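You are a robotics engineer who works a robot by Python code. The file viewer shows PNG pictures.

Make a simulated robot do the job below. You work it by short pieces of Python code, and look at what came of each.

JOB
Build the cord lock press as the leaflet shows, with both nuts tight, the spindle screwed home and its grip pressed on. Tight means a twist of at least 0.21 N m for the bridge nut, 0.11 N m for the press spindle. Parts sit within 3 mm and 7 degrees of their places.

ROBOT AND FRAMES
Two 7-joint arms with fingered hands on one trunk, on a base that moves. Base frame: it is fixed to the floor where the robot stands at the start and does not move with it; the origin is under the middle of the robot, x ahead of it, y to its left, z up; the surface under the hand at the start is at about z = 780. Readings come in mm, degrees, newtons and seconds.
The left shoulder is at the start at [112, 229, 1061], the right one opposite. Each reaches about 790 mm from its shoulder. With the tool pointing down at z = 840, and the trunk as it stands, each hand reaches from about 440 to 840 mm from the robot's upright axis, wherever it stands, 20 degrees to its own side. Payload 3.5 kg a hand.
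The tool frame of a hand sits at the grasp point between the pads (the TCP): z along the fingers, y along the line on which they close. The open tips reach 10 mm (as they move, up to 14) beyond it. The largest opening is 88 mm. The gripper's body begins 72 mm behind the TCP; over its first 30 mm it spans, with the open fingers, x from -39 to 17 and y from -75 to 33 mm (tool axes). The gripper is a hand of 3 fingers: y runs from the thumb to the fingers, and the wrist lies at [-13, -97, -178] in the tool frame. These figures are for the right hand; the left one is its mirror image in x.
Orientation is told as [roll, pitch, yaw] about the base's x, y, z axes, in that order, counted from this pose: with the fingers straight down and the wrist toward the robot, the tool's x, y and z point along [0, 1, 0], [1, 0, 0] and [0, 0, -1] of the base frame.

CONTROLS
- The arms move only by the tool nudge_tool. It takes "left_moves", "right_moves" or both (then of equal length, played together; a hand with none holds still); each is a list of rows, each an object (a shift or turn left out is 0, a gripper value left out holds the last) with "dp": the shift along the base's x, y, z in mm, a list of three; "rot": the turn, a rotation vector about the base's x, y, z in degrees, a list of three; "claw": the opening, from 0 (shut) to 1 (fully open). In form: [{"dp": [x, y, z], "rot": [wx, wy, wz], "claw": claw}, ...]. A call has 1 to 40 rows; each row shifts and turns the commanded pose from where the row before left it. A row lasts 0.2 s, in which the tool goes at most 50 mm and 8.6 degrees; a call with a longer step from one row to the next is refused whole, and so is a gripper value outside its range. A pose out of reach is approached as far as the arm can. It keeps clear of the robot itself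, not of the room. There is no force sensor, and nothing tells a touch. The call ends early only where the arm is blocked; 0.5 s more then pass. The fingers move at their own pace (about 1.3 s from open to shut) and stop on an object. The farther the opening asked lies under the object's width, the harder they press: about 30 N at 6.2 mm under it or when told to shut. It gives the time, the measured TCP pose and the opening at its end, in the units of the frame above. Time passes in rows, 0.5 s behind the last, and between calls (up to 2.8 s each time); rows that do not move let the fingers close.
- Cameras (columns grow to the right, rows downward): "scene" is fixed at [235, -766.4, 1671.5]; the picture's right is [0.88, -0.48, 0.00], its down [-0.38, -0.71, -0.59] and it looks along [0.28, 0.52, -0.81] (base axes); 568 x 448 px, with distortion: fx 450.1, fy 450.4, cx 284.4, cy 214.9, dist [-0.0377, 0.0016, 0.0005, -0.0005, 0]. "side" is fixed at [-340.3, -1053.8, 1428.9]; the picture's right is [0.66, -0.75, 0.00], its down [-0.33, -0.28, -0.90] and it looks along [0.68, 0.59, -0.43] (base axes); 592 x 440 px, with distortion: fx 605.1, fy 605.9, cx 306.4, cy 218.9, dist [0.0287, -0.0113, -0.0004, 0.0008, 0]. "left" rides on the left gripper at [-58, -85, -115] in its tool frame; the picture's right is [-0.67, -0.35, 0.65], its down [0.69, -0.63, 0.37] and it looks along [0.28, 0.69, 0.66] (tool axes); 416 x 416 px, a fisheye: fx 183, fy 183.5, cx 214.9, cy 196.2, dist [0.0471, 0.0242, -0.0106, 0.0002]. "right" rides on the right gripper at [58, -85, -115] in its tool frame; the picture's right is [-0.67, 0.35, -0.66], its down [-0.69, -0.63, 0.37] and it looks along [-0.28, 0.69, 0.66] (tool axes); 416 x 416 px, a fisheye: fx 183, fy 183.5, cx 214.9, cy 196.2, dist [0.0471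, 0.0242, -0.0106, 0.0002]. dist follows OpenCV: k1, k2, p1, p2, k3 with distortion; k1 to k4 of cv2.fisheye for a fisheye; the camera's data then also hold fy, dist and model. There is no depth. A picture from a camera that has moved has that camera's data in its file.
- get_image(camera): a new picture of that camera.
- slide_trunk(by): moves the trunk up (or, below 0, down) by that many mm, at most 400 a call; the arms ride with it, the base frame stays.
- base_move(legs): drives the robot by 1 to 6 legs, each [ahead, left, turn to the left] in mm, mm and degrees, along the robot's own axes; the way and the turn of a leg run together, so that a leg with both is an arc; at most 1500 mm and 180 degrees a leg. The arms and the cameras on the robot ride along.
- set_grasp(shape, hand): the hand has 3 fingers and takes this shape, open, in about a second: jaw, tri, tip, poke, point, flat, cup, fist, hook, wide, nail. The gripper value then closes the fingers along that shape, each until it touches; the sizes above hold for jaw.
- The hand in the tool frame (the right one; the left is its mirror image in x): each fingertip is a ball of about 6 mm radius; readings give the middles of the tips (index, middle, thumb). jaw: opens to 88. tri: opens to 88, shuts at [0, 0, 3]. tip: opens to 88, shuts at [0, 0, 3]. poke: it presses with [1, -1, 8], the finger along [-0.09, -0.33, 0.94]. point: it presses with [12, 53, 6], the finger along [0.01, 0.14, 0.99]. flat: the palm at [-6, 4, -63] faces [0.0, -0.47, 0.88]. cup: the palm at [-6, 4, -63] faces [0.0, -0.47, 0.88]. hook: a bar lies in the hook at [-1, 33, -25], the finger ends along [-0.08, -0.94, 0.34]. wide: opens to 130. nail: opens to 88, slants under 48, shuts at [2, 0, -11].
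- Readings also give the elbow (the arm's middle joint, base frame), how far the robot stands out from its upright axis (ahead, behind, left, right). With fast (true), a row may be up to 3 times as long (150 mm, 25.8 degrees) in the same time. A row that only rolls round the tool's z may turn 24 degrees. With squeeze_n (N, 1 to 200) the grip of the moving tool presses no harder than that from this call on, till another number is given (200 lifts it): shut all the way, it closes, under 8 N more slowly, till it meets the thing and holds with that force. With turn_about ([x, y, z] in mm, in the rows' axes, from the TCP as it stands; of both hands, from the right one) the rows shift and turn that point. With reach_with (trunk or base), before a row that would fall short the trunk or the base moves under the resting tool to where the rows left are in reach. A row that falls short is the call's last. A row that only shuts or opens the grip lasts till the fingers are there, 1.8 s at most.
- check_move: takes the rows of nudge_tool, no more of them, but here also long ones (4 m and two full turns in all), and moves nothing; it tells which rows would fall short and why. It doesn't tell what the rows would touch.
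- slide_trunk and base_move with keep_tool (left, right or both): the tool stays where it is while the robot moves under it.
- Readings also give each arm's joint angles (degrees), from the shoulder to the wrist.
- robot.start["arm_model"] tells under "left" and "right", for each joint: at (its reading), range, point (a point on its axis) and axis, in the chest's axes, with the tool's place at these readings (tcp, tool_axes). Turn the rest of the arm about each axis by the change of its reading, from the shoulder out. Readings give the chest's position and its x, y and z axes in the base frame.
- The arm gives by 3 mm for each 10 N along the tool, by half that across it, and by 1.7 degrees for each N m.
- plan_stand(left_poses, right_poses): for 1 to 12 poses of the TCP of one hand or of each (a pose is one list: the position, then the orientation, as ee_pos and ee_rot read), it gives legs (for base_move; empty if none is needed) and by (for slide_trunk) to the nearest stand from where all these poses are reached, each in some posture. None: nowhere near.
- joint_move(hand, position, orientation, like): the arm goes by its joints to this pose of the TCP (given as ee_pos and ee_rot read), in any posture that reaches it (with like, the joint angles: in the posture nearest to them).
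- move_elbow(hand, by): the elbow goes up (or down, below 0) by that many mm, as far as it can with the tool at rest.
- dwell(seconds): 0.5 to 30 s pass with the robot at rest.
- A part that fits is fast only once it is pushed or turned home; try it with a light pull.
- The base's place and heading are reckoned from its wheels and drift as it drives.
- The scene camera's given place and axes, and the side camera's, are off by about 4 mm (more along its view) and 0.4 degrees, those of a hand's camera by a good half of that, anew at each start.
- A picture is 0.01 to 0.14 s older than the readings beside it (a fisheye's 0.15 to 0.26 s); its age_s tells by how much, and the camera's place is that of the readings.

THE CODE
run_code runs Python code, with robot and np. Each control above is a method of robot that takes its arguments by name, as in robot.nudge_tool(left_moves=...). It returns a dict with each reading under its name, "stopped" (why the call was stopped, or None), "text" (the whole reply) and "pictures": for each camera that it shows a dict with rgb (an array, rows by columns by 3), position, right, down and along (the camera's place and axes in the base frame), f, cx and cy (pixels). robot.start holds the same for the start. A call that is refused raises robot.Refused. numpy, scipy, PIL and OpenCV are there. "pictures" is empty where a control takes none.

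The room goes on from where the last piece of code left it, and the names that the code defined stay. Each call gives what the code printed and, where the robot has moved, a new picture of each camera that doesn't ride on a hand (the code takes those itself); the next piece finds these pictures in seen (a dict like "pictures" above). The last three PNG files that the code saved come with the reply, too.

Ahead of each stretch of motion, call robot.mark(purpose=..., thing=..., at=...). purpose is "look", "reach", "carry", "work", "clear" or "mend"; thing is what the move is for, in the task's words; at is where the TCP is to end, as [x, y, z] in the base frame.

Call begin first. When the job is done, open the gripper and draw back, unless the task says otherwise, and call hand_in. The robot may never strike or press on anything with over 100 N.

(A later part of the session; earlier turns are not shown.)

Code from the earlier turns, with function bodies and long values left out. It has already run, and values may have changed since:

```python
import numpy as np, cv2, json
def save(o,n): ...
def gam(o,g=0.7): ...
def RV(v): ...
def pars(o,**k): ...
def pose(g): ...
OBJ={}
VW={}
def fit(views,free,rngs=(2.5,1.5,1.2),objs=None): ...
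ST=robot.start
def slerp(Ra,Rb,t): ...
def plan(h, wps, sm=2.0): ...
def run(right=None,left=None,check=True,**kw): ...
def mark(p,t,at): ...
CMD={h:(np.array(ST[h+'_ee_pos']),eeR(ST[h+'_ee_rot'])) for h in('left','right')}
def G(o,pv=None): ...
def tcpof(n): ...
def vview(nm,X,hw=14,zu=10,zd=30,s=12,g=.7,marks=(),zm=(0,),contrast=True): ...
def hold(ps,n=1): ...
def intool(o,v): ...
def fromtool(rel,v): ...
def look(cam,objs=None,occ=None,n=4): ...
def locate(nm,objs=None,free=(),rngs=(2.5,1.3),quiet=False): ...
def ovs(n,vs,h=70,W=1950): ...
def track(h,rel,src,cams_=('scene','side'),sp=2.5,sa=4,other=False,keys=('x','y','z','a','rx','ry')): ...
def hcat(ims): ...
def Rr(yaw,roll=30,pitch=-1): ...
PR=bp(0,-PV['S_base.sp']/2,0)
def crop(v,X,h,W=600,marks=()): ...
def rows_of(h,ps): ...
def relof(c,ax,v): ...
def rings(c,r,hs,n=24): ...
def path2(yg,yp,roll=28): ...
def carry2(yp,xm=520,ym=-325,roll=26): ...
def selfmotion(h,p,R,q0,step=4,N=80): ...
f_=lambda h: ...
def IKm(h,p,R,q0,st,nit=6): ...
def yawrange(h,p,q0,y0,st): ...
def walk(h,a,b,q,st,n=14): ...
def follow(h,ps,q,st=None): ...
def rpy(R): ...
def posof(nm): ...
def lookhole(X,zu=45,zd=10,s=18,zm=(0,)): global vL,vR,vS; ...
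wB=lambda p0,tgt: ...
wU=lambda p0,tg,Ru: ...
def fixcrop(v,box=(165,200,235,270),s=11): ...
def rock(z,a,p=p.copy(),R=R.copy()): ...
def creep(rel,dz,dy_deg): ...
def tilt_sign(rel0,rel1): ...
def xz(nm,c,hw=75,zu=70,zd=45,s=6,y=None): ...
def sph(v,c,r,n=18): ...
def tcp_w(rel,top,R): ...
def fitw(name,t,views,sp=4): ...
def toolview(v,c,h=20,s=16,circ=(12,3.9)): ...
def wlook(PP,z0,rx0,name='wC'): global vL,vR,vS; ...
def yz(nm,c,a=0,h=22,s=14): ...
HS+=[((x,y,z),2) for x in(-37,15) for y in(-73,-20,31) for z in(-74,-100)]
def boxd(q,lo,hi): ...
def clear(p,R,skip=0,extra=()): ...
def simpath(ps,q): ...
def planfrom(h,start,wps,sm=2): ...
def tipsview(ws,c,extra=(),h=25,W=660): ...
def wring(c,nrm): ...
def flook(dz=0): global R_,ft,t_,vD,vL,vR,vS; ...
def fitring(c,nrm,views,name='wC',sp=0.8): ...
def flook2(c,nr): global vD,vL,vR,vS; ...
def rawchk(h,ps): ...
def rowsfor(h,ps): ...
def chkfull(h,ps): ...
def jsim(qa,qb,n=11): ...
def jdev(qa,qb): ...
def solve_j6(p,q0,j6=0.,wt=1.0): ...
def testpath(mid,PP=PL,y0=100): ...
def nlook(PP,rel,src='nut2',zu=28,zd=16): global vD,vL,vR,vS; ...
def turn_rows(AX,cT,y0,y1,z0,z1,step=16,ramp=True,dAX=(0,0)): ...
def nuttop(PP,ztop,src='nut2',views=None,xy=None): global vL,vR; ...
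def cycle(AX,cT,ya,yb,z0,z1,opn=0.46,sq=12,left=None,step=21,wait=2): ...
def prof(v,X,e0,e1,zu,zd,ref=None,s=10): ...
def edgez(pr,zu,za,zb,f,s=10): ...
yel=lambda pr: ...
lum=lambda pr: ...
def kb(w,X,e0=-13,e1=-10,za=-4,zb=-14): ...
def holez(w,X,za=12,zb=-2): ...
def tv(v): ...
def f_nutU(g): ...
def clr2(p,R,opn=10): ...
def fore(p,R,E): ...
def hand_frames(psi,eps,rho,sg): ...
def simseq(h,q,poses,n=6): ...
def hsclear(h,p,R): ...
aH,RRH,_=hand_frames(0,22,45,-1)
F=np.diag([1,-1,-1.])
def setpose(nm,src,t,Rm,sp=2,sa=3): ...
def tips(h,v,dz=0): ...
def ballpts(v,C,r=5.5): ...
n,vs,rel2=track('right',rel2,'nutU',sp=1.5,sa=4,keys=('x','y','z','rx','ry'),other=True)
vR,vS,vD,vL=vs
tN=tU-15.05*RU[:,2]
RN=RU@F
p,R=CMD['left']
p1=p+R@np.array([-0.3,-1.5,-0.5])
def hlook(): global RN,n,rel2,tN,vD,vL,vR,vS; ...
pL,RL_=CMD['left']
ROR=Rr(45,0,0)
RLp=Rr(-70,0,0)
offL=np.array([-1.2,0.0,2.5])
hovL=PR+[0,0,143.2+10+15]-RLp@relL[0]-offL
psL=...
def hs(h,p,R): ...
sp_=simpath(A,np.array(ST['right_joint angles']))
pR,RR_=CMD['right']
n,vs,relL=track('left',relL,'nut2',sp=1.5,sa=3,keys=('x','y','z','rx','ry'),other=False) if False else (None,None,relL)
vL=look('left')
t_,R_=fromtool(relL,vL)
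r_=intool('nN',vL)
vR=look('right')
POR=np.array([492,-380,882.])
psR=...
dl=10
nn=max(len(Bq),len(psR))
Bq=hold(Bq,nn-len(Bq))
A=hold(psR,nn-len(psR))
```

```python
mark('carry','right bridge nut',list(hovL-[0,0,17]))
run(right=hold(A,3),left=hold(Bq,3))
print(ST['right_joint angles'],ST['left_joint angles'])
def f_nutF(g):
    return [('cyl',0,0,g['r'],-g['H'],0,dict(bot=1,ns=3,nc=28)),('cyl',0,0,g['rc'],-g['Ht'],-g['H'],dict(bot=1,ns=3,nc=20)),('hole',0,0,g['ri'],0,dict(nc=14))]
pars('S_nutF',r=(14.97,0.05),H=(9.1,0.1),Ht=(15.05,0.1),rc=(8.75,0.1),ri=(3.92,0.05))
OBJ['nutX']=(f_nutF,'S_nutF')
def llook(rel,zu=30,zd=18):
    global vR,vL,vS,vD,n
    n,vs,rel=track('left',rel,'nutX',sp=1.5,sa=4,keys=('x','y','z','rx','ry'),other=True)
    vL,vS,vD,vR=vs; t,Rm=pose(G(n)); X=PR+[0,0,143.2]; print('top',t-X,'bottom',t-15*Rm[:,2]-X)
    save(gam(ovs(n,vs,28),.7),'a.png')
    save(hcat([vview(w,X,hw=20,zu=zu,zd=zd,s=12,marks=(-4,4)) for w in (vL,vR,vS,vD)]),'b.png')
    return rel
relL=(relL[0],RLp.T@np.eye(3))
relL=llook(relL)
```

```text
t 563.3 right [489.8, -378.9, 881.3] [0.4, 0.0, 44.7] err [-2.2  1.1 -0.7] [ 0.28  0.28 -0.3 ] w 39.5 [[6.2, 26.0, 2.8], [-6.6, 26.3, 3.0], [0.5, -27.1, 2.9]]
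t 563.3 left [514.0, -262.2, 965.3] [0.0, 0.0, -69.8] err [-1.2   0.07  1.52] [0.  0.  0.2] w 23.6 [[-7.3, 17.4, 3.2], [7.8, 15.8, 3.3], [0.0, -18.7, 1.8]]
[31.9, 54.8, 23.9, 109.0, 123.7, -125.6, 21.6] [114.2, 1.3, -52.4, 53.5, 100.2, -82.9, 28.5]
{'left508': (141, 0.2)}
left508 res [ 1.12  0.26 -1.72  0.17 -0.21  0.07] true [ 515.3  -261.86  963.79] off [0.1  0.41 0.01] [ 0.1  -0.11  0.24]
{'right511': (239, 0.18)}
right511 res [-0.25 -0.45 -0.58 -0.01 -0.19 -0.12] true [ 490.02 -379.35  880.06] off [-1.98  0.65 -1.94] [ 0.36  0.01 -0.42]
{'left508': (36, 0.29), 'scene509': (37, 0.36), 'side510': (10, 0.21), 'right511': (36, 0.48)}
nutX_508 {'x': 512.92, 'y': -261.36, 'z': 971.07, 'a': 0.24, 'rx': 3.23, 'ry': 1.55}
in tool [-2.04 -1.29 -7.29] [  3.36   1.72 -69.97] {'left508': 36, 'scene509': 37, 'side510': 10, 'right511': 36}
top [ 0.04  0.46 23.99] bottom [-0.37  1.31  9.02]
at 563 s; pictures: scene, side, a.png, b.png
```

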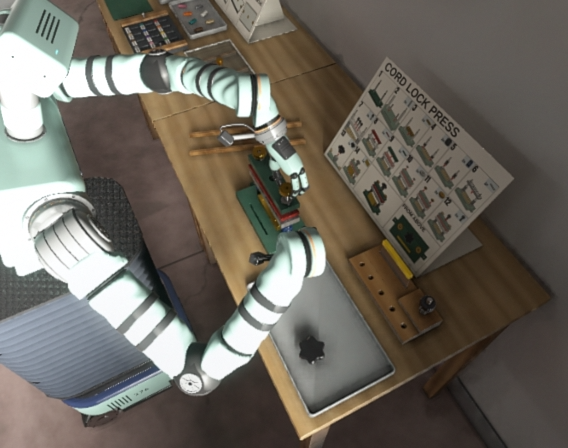

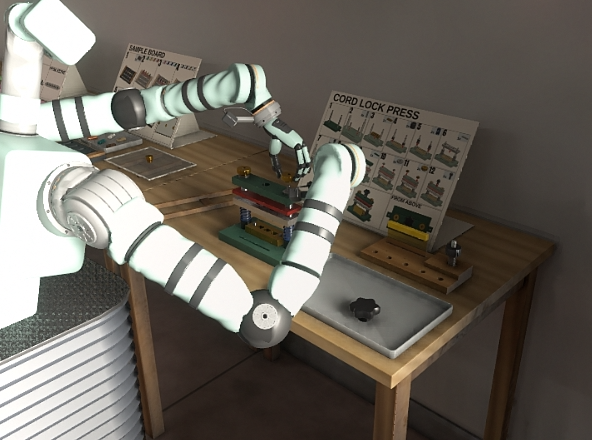

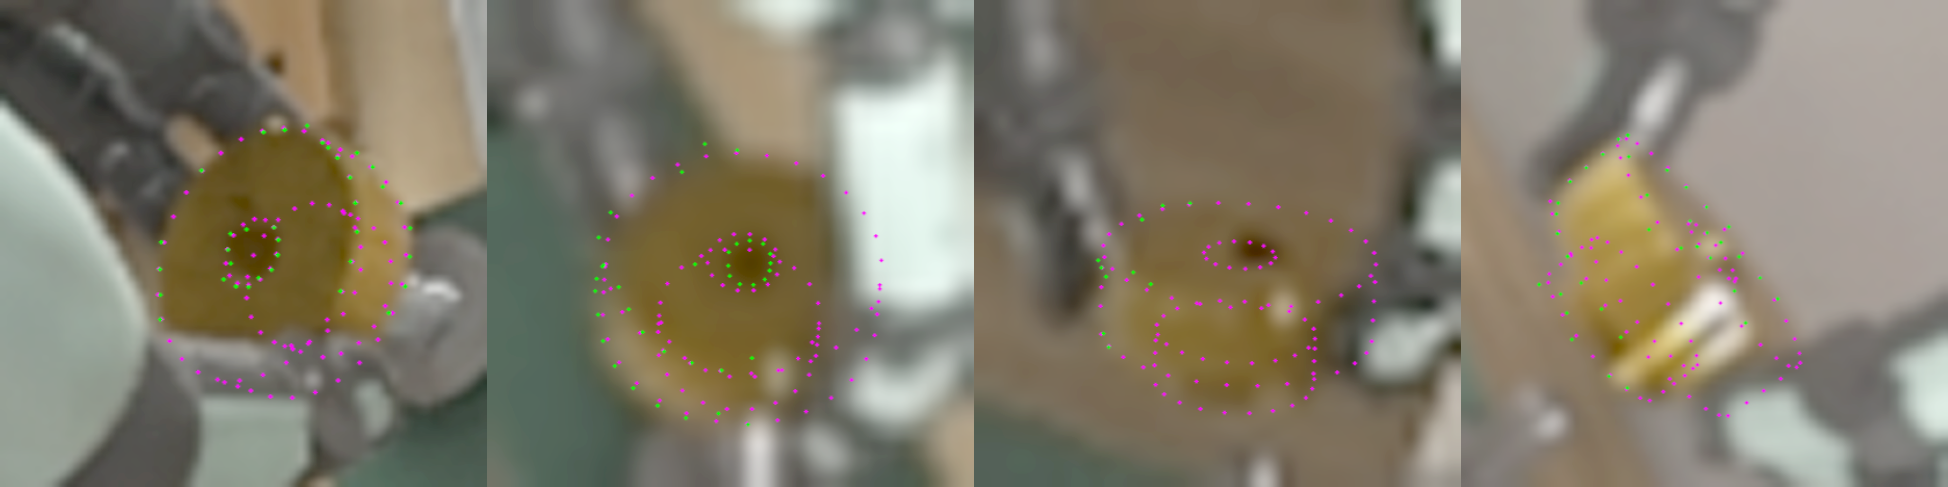

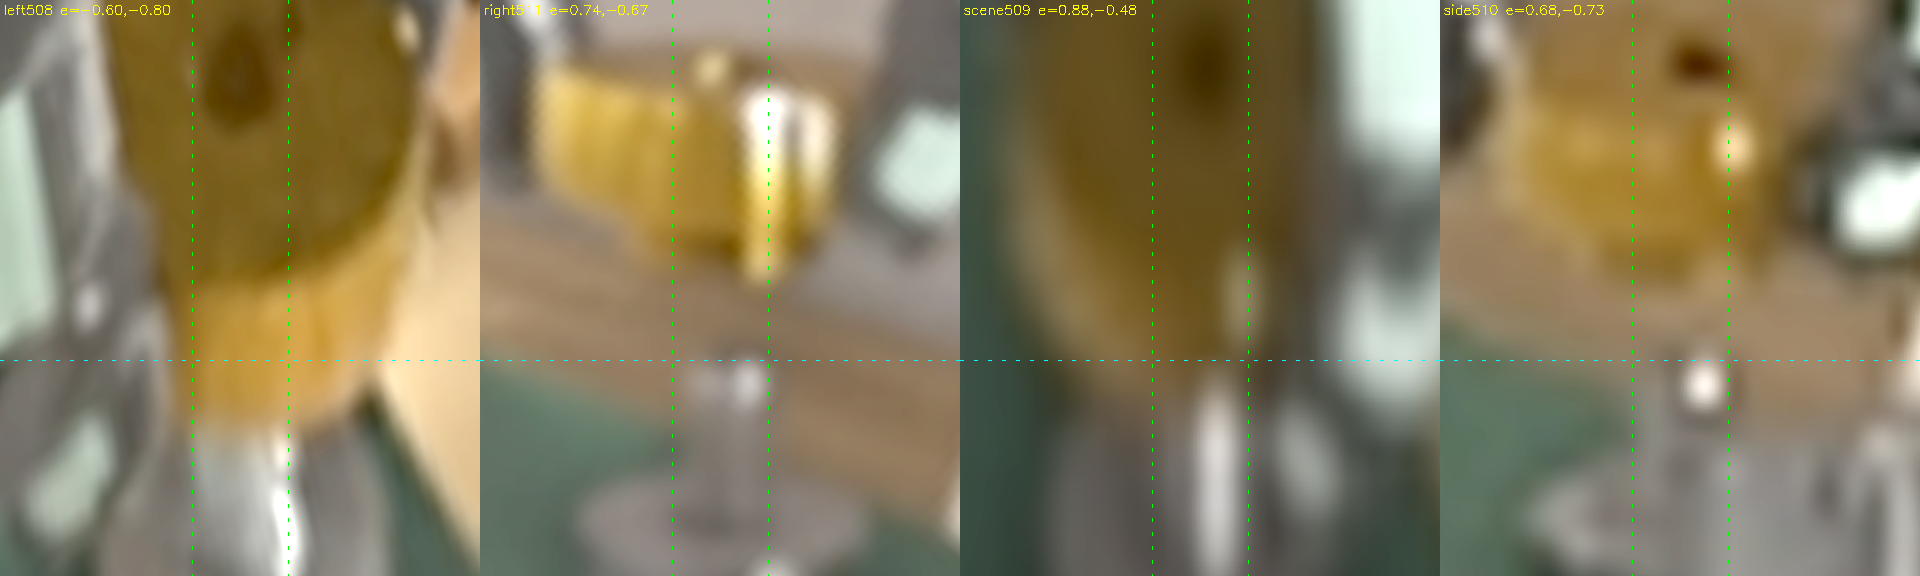

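```python
src=open('lib.py').read()
i=src.index("'cyl'"); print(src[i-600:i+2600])
X=PR+[0,0,143.2]
save(hcat([vview(w,X,hw=22,zu=32,zd=18,s=20,marks=(-15,-8.75,-4,0,4,8.75,15),zm=(0,9,15,24)) for w in (vR,vL)]),'a.png')
```

```text
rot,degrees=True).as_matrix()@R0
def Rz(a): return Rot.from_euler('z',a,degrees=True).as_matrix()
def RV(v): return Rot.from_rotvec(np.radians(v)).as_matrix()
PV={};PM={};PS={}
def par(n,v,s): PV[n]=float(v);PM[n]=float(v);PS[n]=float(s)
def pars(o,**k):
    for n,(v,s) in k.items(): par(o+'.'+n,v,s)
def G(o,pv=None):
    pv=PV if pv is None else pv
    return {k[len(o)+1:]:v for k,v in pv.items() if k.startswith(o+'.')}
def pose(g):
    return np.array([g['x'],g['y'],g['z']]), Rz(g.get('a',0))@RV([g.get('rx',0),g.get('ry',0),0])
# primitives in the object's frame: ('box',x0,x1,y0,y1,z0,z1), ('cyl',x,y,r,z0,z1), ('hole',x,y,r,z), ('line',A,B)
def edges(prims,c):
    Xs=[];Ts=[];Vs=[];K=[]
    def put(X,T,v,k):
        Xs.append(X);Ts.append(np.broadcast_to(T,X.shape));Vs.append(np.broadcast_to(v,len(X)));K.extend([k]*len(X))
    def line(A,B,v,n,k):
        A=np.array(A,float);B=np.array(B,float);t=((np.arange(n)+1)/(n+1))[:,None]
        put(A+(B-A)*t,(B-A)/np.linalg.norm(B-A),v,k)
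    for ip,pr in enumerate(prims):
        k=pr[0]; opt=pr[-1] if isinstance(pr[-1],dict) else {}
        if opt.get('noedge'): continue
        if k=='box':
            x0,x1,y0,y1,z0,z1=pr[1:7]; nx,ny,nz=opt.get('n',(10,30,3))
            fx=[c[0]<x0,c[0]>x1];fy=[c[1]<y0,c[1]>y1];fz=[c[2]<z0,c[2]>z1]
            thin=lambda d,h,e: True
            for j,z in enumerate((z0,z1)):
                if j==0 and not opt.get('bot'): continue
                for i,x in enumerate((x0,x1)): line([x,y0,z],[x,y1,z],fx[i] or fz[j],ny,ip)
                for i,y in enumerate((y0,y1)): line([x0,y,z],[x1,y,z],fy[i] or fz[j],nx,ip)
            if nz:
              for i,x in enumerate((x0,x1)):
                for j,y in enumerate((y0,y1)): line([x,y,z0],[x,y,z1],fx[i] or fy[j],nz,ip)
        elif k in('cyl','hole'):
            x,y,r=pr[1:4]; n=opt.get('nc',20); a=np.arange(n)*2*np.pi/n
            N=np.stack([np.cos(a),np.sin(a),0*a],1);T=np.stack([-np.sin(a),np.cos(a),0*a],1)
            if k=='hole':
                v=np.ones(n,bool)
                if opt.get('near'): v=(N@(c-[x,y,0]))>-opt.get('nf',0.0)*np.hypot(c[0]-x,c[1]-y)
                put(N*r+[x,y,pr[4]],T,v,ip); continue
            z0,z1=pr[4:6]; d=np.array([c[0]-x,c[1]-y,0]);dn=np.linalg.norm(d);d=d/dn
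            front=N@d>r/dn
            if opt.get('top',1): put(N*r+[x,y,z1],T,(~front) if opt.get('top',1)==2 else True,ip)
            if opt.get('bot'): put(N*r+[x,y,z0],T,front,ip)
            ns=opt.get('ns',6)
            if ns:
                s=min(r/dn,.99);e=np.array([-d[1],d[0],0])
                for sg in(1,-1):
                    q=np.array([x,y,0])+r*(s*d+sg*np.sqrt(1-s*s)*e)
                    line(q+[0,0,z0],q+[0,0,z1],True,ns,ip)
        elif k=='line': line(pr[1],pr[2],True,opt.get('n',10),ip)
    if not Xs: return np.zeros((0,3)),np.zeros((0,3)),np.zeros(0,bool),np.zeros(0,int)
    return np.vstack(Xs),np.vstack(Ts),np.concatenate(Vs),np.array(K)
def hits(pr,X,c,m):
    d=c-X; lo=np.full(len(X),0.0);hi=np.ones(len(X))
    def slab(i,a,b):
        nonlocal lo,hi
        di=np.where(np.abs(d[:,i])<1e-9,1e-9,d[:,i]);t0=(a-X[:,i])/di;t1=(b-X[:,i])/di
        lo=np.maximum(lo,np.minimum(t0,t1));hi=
at 563 s; pictures: a.png
```

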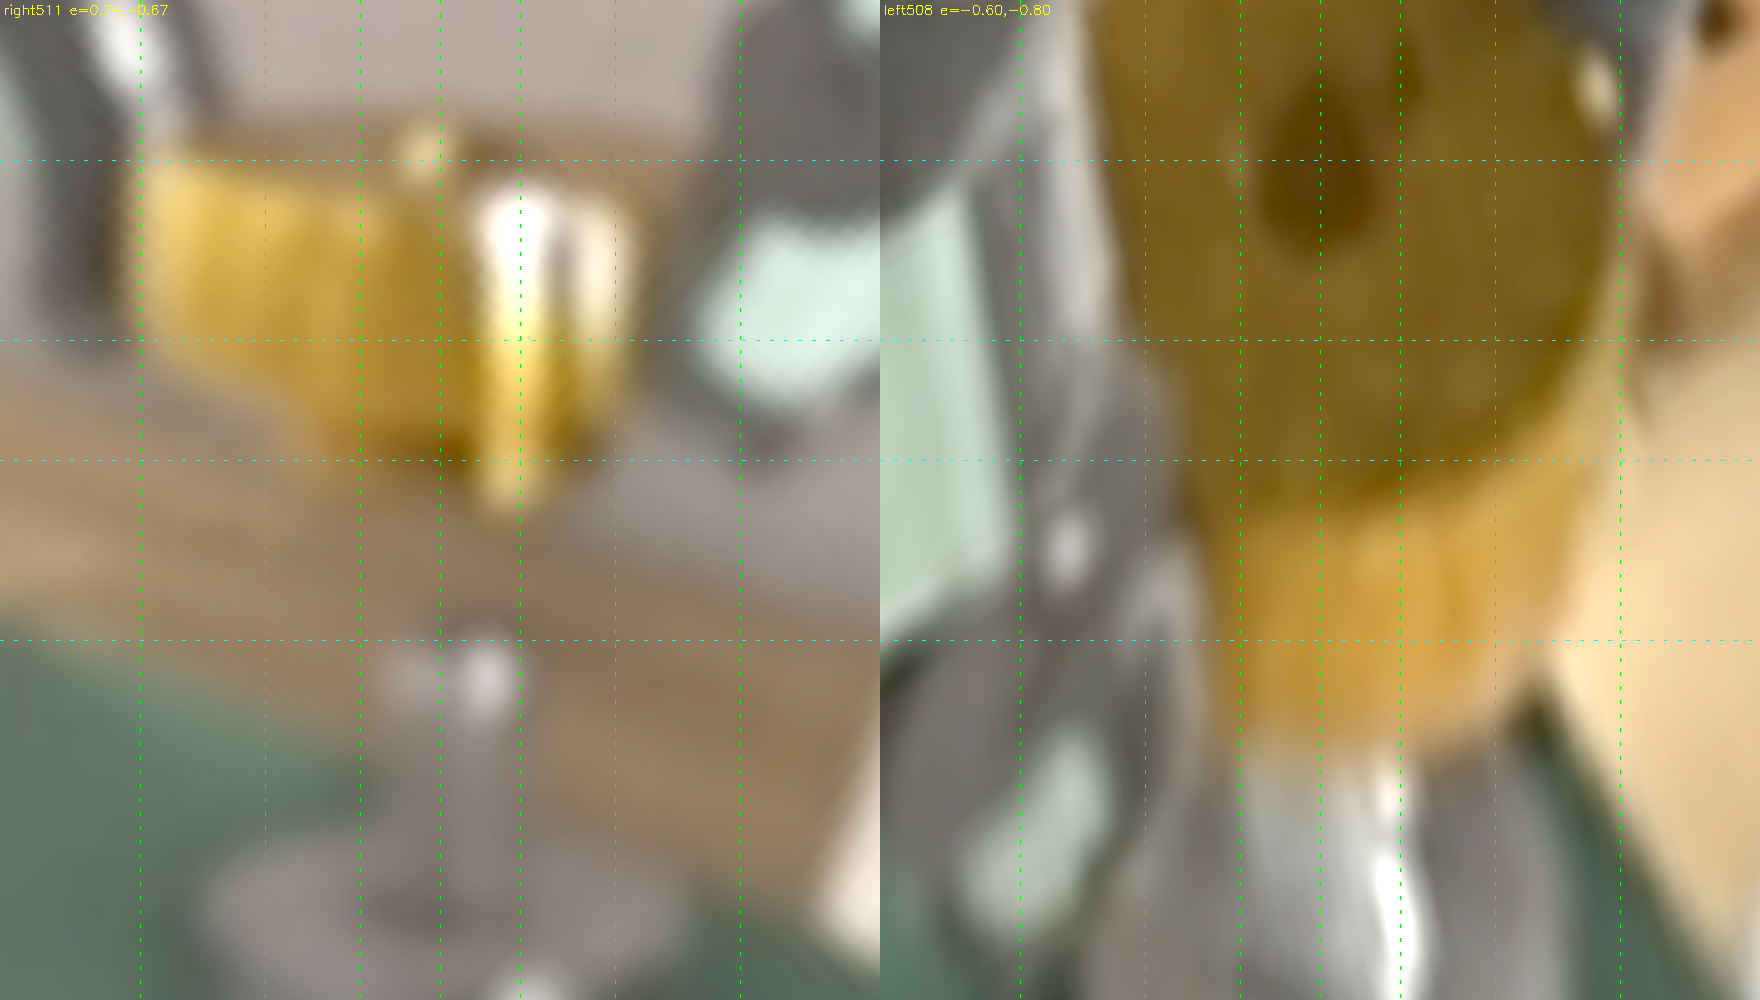

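```python
def f_nutF(g):
    return [('cyl',0,0,g['r'],-g['H'],0,dict(bot=1,ns=3,nc=28)),('cyl',0,0,g['rc'],-g['Ht'],-g['H'],dict(bot=1,top=0,ns=3,nc=20)),('hole',0,0,g['ri'],0,dict(nc=14))]
OBJ['nutX']=(f_nutF,'S_nutF')
def pivot(h,ptool,dR,d):
    p,R=CMD[h]; c=p+R@ptool; R2=dR@R; return c+np.array(d,float)-R2@ptool,R2
bt=relL[0]-15*relL[1][:,2]
p2,R2=pivot('left',bt,RV([-3.2,-1.5,0]),[0.6,-1.45,-6.5])
run(left=hold(plan('left',[(p2,R2,3.0)],0.5),3))
relL=llook(relL,zu=24,zd=18)
```

```text
t 564.8 left [514.3, -263.2, 959.5] [0.3, -3.4, -69.8] err [-1.3   0.09  2.09] [0.11 0.06 0.21] w 23.6 [[-7.3, 17.4, 3.2], [7.8, 15.8, 3.3], [0.0, -18.7, 1.8]]
{'left512': (128, 0.28)}
left512 res [ 1.41  0.82 -1.7  -0.05 -0.07  0.  ] true [ 515.41 -261.7   957.71] off [-0.19  1.59  0.3 ] [-0.01  0.01  0.2 ]
{'right515': (228, 0.2)}
right515 res [ 0.48 -0.12 -0.52 -0.01 -0.17 -0.11] true [ 490.65 -379.02  880.13] off [-1.35  0.98 -1.87] [ 0.37  0.02 -0.41]
{'left512': (37, 0.36), 'scene513': (34, 0.39), 'side514': (5, 0.36), 'right515': (34, 0.34)}
nutX_512 {'x': 512.97, 'y': -261.81, 'z': 964.41, 'a': 0.19, 'rx': -1.02, 'ry': 1.34}
in tool [-2.3  -0.32 -6.75] [  3.81   0.18 -70.02] {'left512': 37, 'scene513': 34, 'side514': 5, 'right515': 34}
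top [ 0.08  0.01 17.33] bottom [-0.27 -0.25  2.34]
at 565 s; pictures: scene, side, a.png, b.png
```

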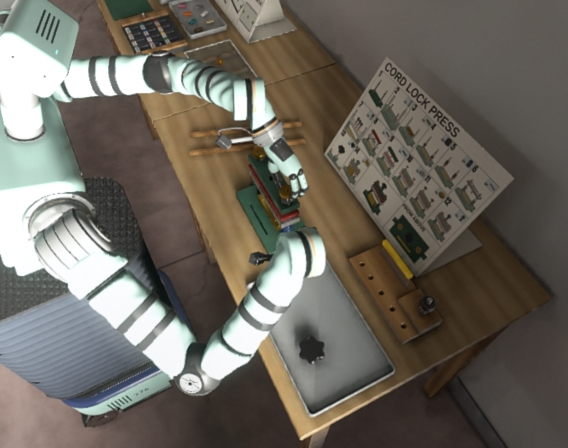

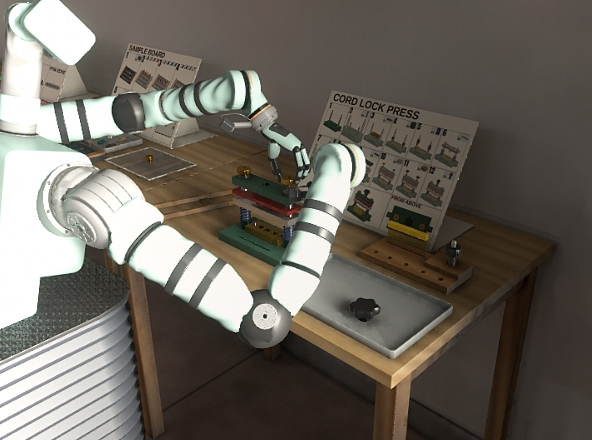

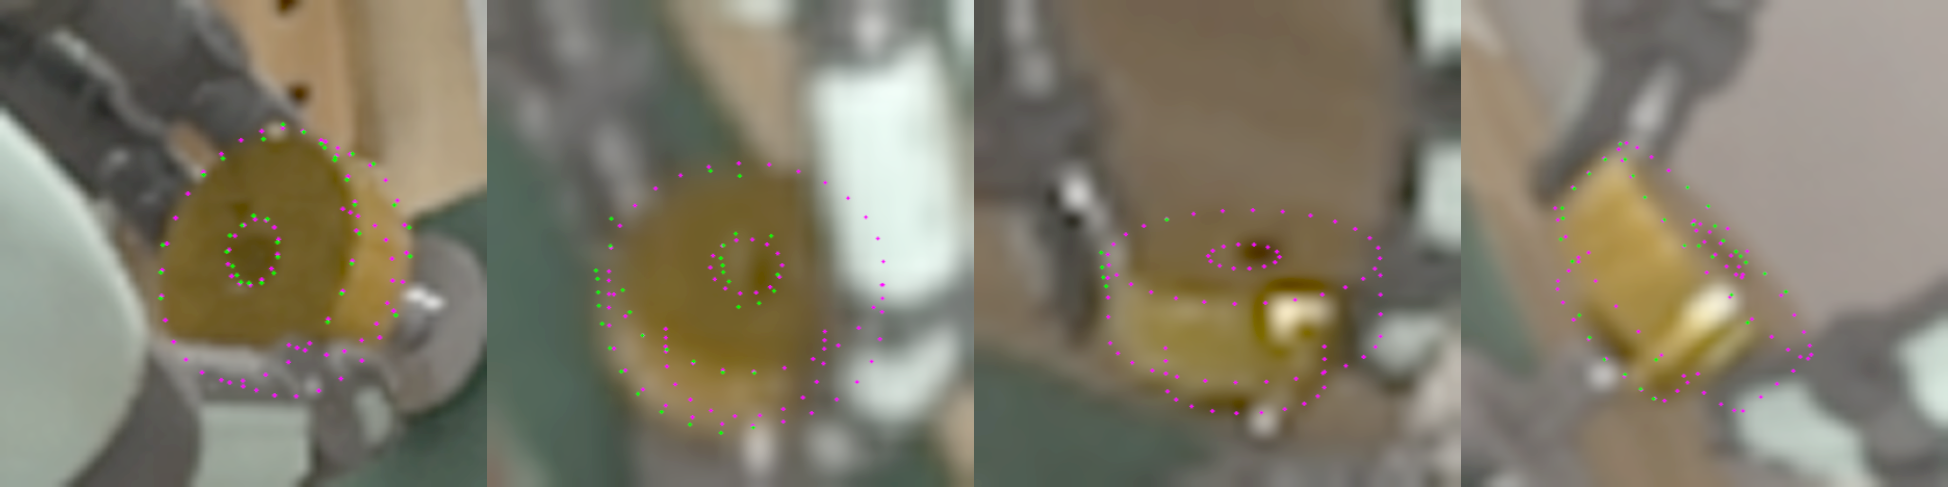

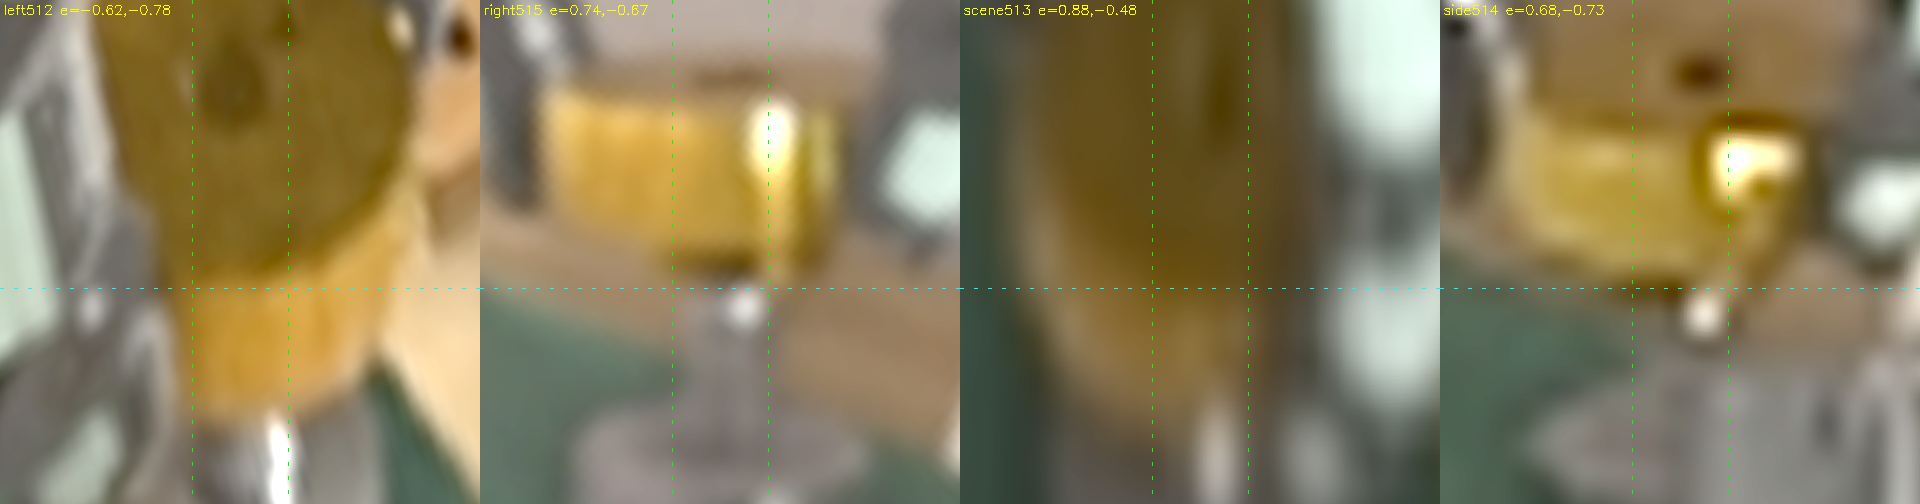

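```python
p,R=CMD['left']
run(left=hold([[p+[0.1,0.15,-dz],R,None] for dz in (1.5,3,4.3,5.5)],3))
relL=llook(relL,zu=20,zd=18)
```

```text
t 566.3 left [514.1, -262.5, 953.7] [0.3, -3.4, -69.8] err [-1.6   0.64  1.79] [0.11 0.06 0.21] w 22.9 [[-7.8, 17.3, 4.5], [7.8, 15.8, 3.3], [0.0, -18.7, 1.8]]
{'left516': (125, 0.21)}
left516 res [ 0.99  0.49  0.29  0.    0.11 -0.1 ] true [ 514.8  -260.97  954.29] off [-0.89  2.17  2.38] [0.02 0.19 0.13]
{'right519': (230, 0.2)}
right519 res [ 0.4  -0.03 -0.52 -0.03 -0.18 -0.13] true [ 490.58 -378.93  880.13] off [-1.42  1.07 -1.87] [ 0.35  0.01 -0.44]
{'left516': (38, 0.39), 'scene517': (30, 0.18), 'side518': (4, 0.32), 'right519': (41, 0.36)}
nutX_516 {'x': 512.91, 'y': -261.98, 'z': 960.13, 'a': 0.11, 'rx': -0.19, 'ry': 0.96}
in tool [-2.11  0.65 -5.81] [  3.8    1.22 -69.98] {'left516': 38, 'scene517': 30, 'side518': 4, 'right519': 41}
top [ 0.03 -0.16 13.05] bottom [-0.22 -0.21 -1.95]
at 566 s; pictures: scene, side, a.png, b.png
```

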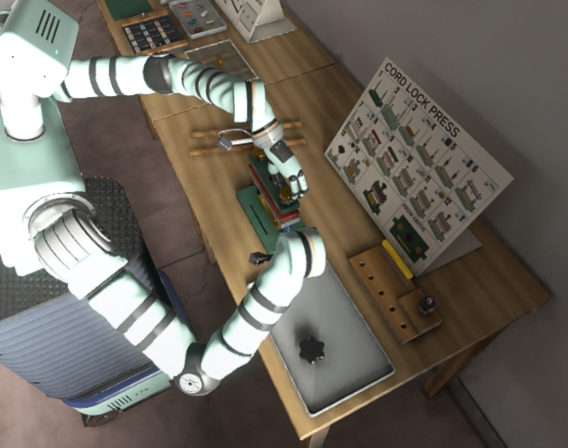

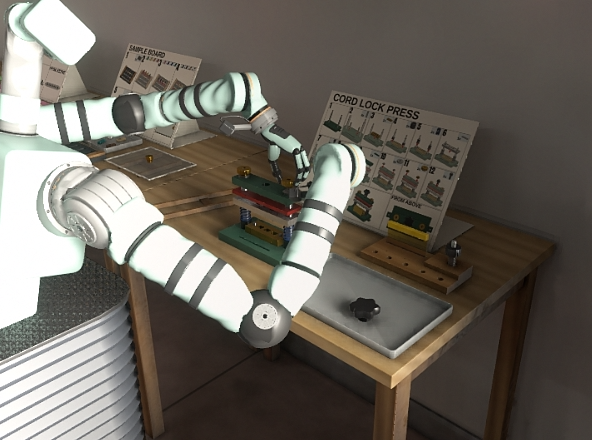

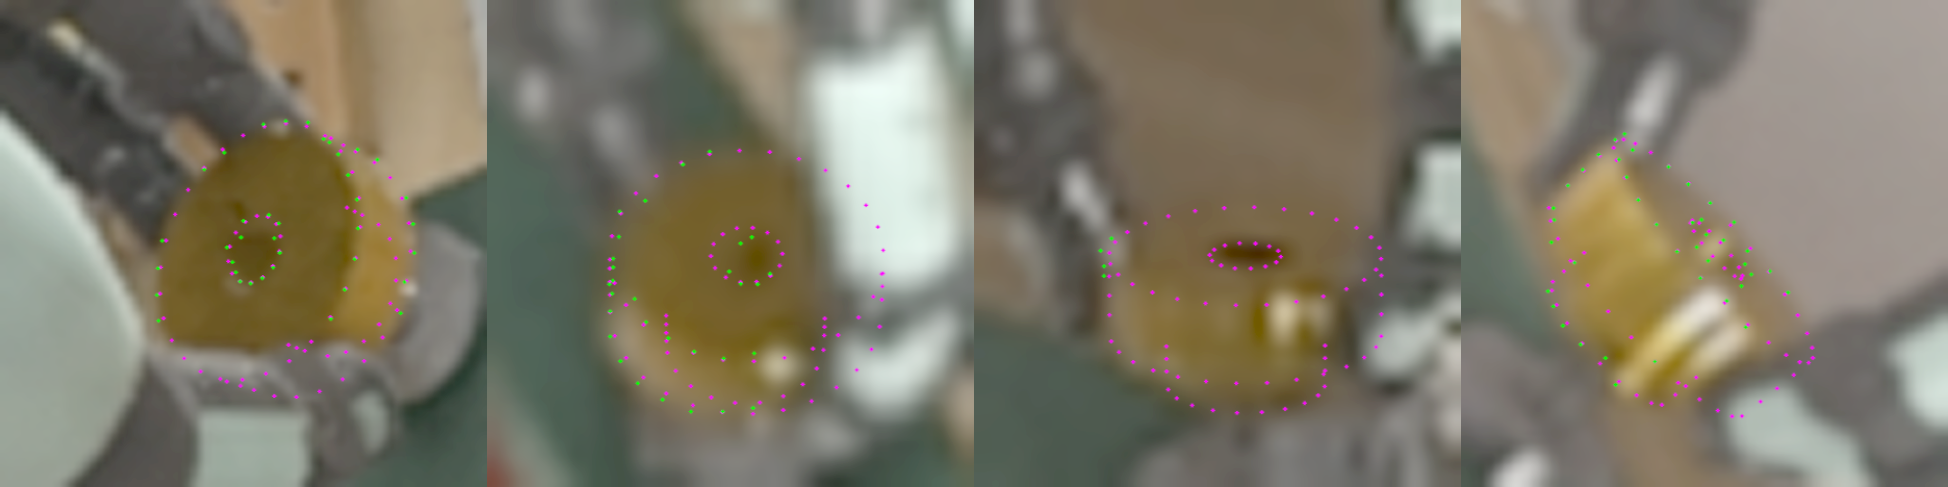

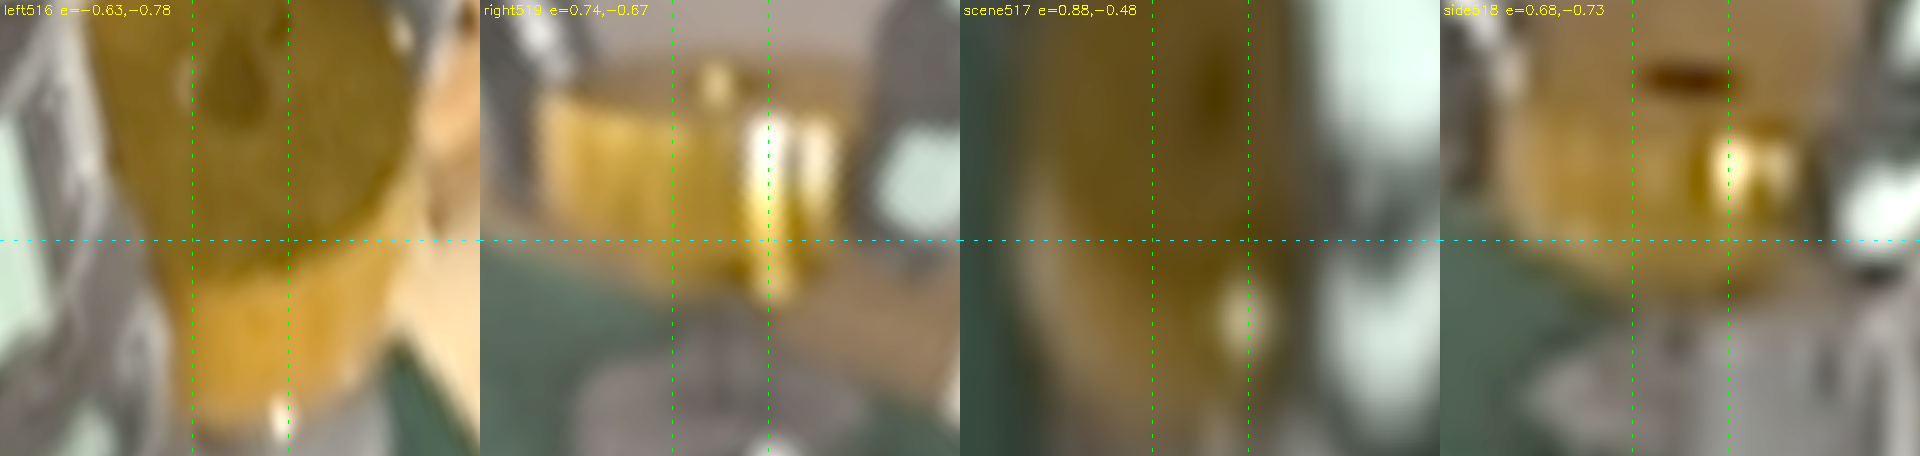

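```python
p,R=CMD['left']
run(left=hold([[p+[0,0,-dz],R,None] for dz in (1.2,2.5)],3))
relL=llook(relL,zu=20,zd=18)
```

```text
t 567.4 left [514.0, -262.9, 951.7] [0.3, -3.4, -69.8] err [-1.7   0.24  2.29] [0.11 0.06 0.21] w 22.9 [[-7.8, 17.3, 4.5], [7.8, 15.8, 3.3], [0.0, -18.7, 1.8]]
{'left520': (130, 0.32)}
left520 res [ 1.33  0.14 -2.17  0.14 -0.17  0.15] true [ 515.64 -262.42  949.59] off [-0.06  0.72  0.18] [ 0.19 -0.11  0.35]
{'right523': (224, 0.19)}
right523 res [ 0.46 -0.02 -0.55 -0.01 -0.18 -0.12] true [ 490.63 -378.97  880.1 ] off [-1.37  1.03 -1.9 ] [ 0.36  0.01 -0.42]
{'left520': (37, 0.24), 'scene521': (31, 0.38), 'side522': (3, 0.18), 'right523': (38, 0.38)}
nutX_520 {'x': 512.87, 'y': -261.51, 'z': 957.32, 'a': 0.33, 'rx': -0.01, 'ry': 0.73}
in tool [-2.22 -1.36 -7.84] [  3.88   1.19 -69.98] {'left520': 37, 'scene521': 31, 'side522': 3, 'right523': 38}
top [-0.02  0.32 10.24] bottom [-0.21  0.32 -4.76]
at 567 s; pictures: scene, side, a.png, b.png
```

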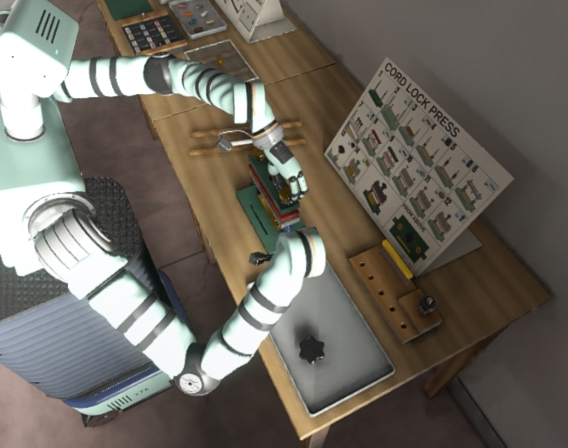

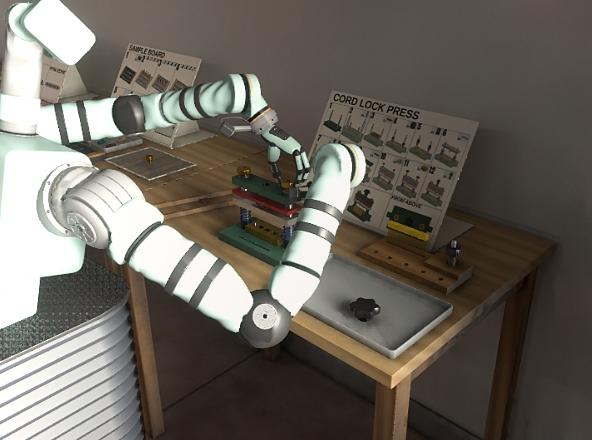

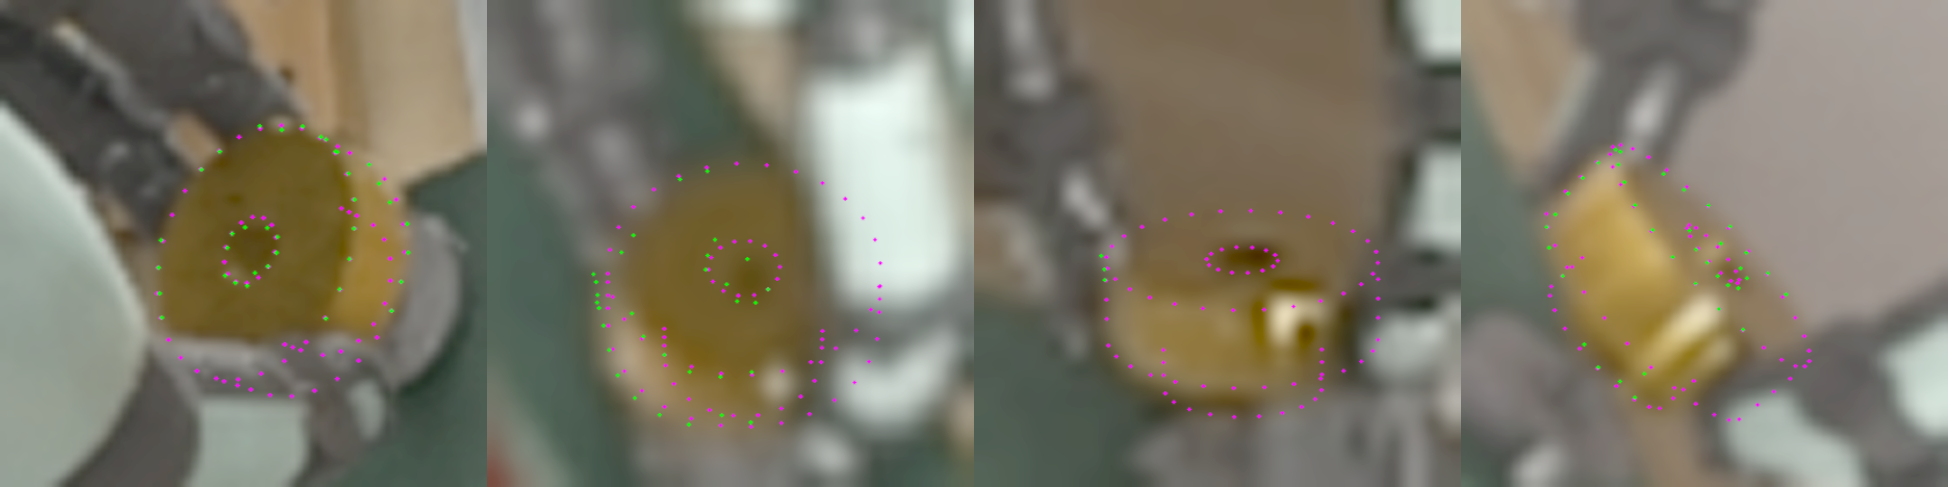

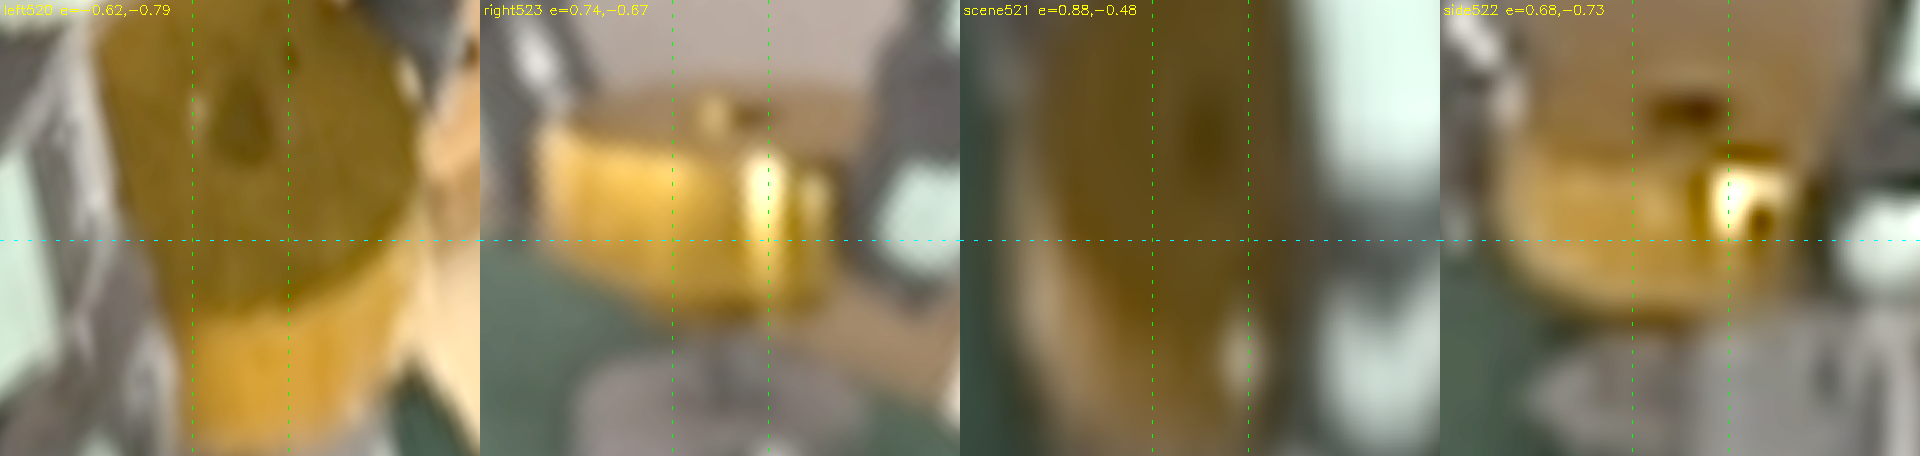

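```python
p,R=CMD['left']
run(left=hold([[p+[0,-0.1,-dz],R,None] for dz in (1.4,2.8)],3))
relL=llook(relL,zu=20,zd=18)
```

```text
t 568.5 left [514.4, -263.0, 947.7] [0.2, -3.4, -69.7] err [-1.3   0.24  1.09] [0.07 0.15 0.3 ] w 23.7 [[-7.3, 17.2, 2.9], [6.5, 16.1, 2.9], [0.0, -18.7, 1.8]]
{'left524': (126, 0.3)}
left524 res [ 1.23  0.13 -1.85  0.18 -0.23  0.13] true [ 515.46 -262.46  945.92] off [-0.24  0.78 -0.69] [ 0.2  -0.11  0.38]
{'right527': (225, 0.2)}
right527 res [ 0.35  0.06 -0.46 -0.01 -0.19 -0.12] true [ 490.62 -378.94  880.08] off [-1.38  1.06 -1.92] [ 0.37  0.   -0.42]
{'left524': (35, 0.29), 'scene525': (34, 0.31), 'side526': (1, 0.06), 'right527': (42, 0.32)}
nutX_524 {'x': 512.5, 'y': -261.34, 'z': 953.84, 'a': 0.36, 'rx': -0.12, 'ry': 1.47}
in tool [-2.32 -1.61 -8.05] [  4.45   0.63 -69.99] {'left524': 35, 'scene525': 34, 'side526': 1, 'right527': 42}
top [-0.38  0.48  6.76] bottom [-0.77  0.45 -8.23]
at 569 s; pictures: scene, side, a.png, b.png
```

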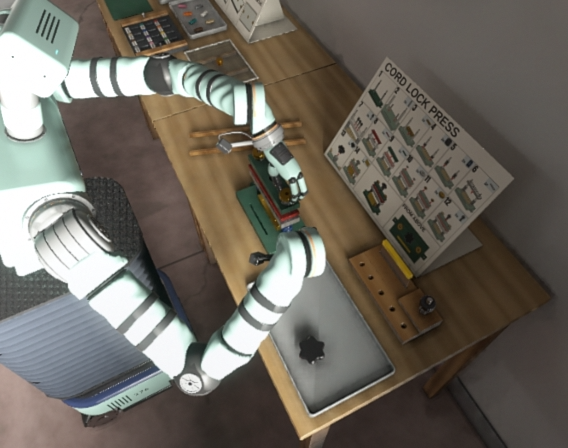

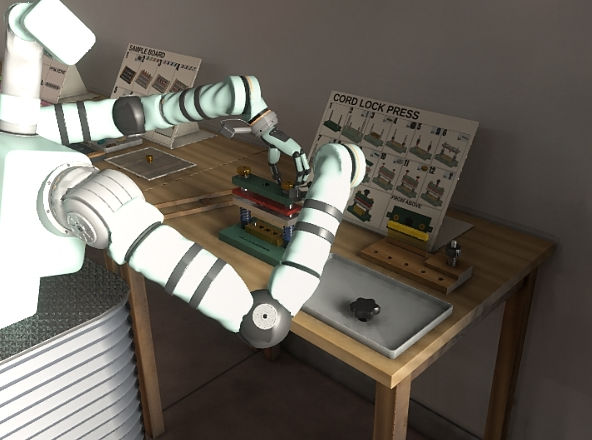

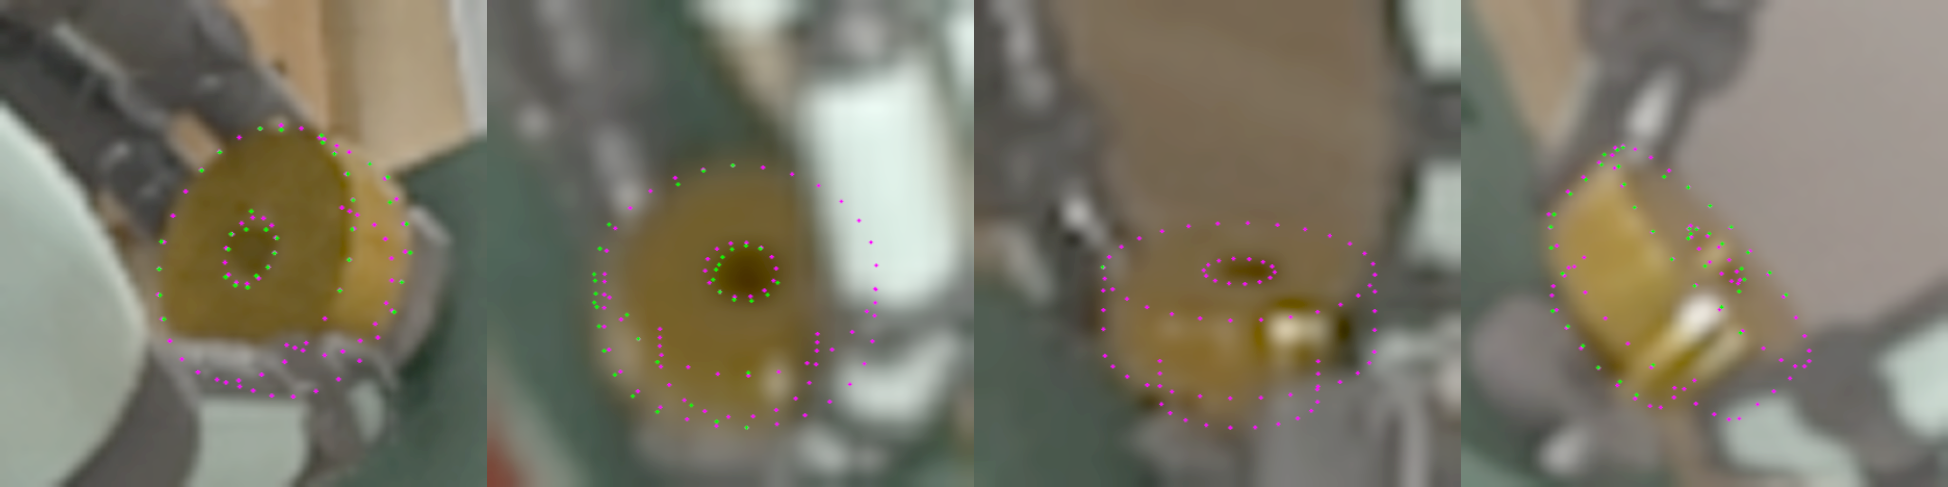

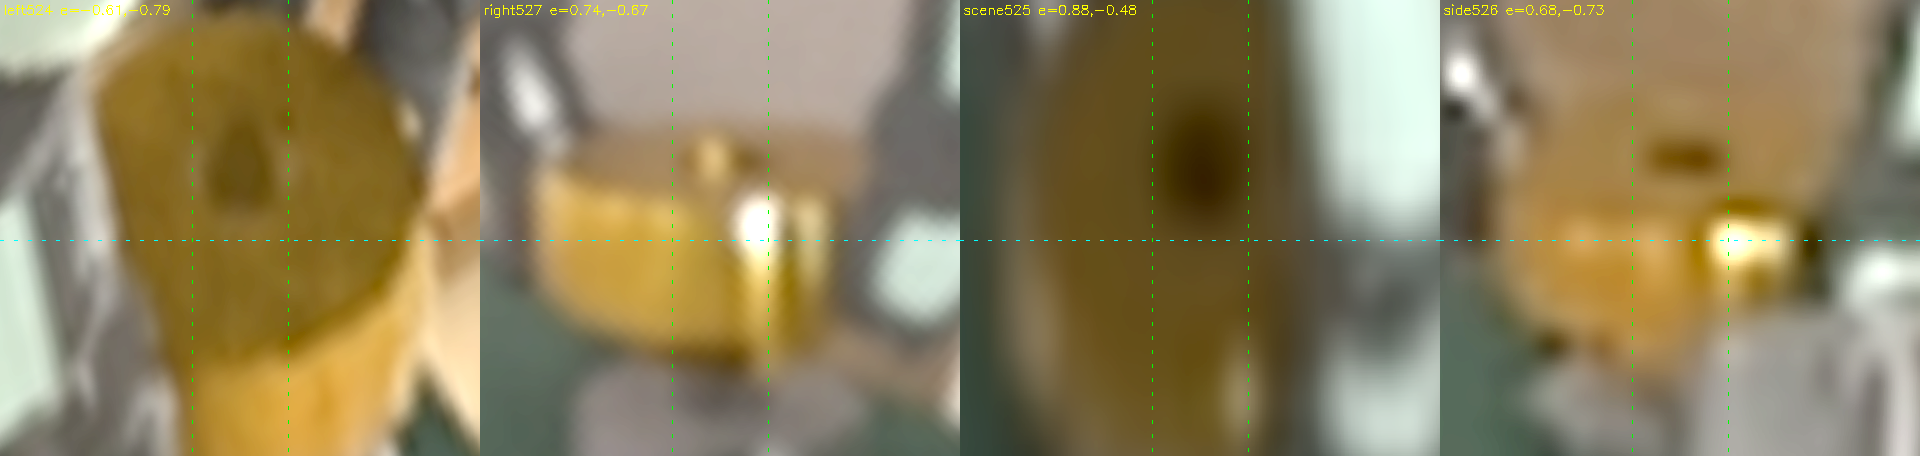

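```python
pL,RL_=CMD['left']; pR,RR_=CMD['right']
PO3=np.array([564,-10,925.]); RO3=Rr(-50,0,0)
psL=plan('left',[(pL+[0,3,32],RL_,14),(np.array([540,-140,1005.]),Rr(-60,0,0),34),(np.array([562,-30,985.]),RO3,32),(PO3,RO3,22)])
Rh=Rr(98,0,0); ztop=PR[2]+143.2+6.8
hov=np.array([PR[0]-0.1,PR[1]-1.6,ztop-4.5+2+22])-Rh@np.array([-0.6,-0.8,0])
psR=plan('right',[(np.array([498,-365,975.]),Rr(70,0,0),28),(hov+[-3,-25,14],Rr(94,0,0),26),(hov,Rh,12)])
dl=6; A=[[pR,RR_,None]]*dl+psR; nn=max(len(A),len(psL)); A=hold(A,nn-len(A)); Bq=hold(psL,nn-len(psL))
for i,((a,b,_),(c,d,_)) in enumerate(zip(A,Bq)):
    X1,r1=hs('right',a,b); X2,r2=hs('left',c,d)
    dm=(np.linalg.norm(X1[:,None]-X2[None],axis=2)-r1[:,None]-r2[None]).min()
    if i%2==0: print(i,np.round(a),np.round(c),round(dm),round(hsclear('right',a,b)),round(hsclear('left',c,d)))
print(nn,robot.check_move(right_moves=rows_of('right',A),left_moves=rows_of('left',Bq))['text'])
```

```text
0 [ 492. -380.  882.] [ 516. -263.  950.] 42 47 -4
2 [ 492. -380.  882.] [ 516. -257.  972.] 56 47 18
4 [ 492. -380.  882.] [ 526. -211.  989.] 106 47 35
6 [ 492. -379.  890.] [ 538. -149. 1001.] 163 45 46
8 [ 496. -371.  937.] [550. -88. 996.] 191 52 43
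10 [ 500. -349.  976.] [561. -36. 980.] 217 56 67
12 [ 507. -303.  984.] [563. -16. 944.] 193 33 67
14 [ 511. -273.  979.] [564. -10. 925.] 174 24 65
16 [ 512. -263.  973.] [564. -10. 925.] 163 18 65
17 every row is in reach
left fingertips at the last pose, as now bent (base frame): [[569.0, -27.0, 923.0], [579.0, -17.0, 923.0], [551.0, 5.0, 924.0]]
right fingertips at the last pose, as now bent (base frame): [[499.0, -237.0, 969.0], [513.0, -235.0, 969.0], [513.0, -288.0, 969.0]]
at 569 s; pictures: scene, side
```

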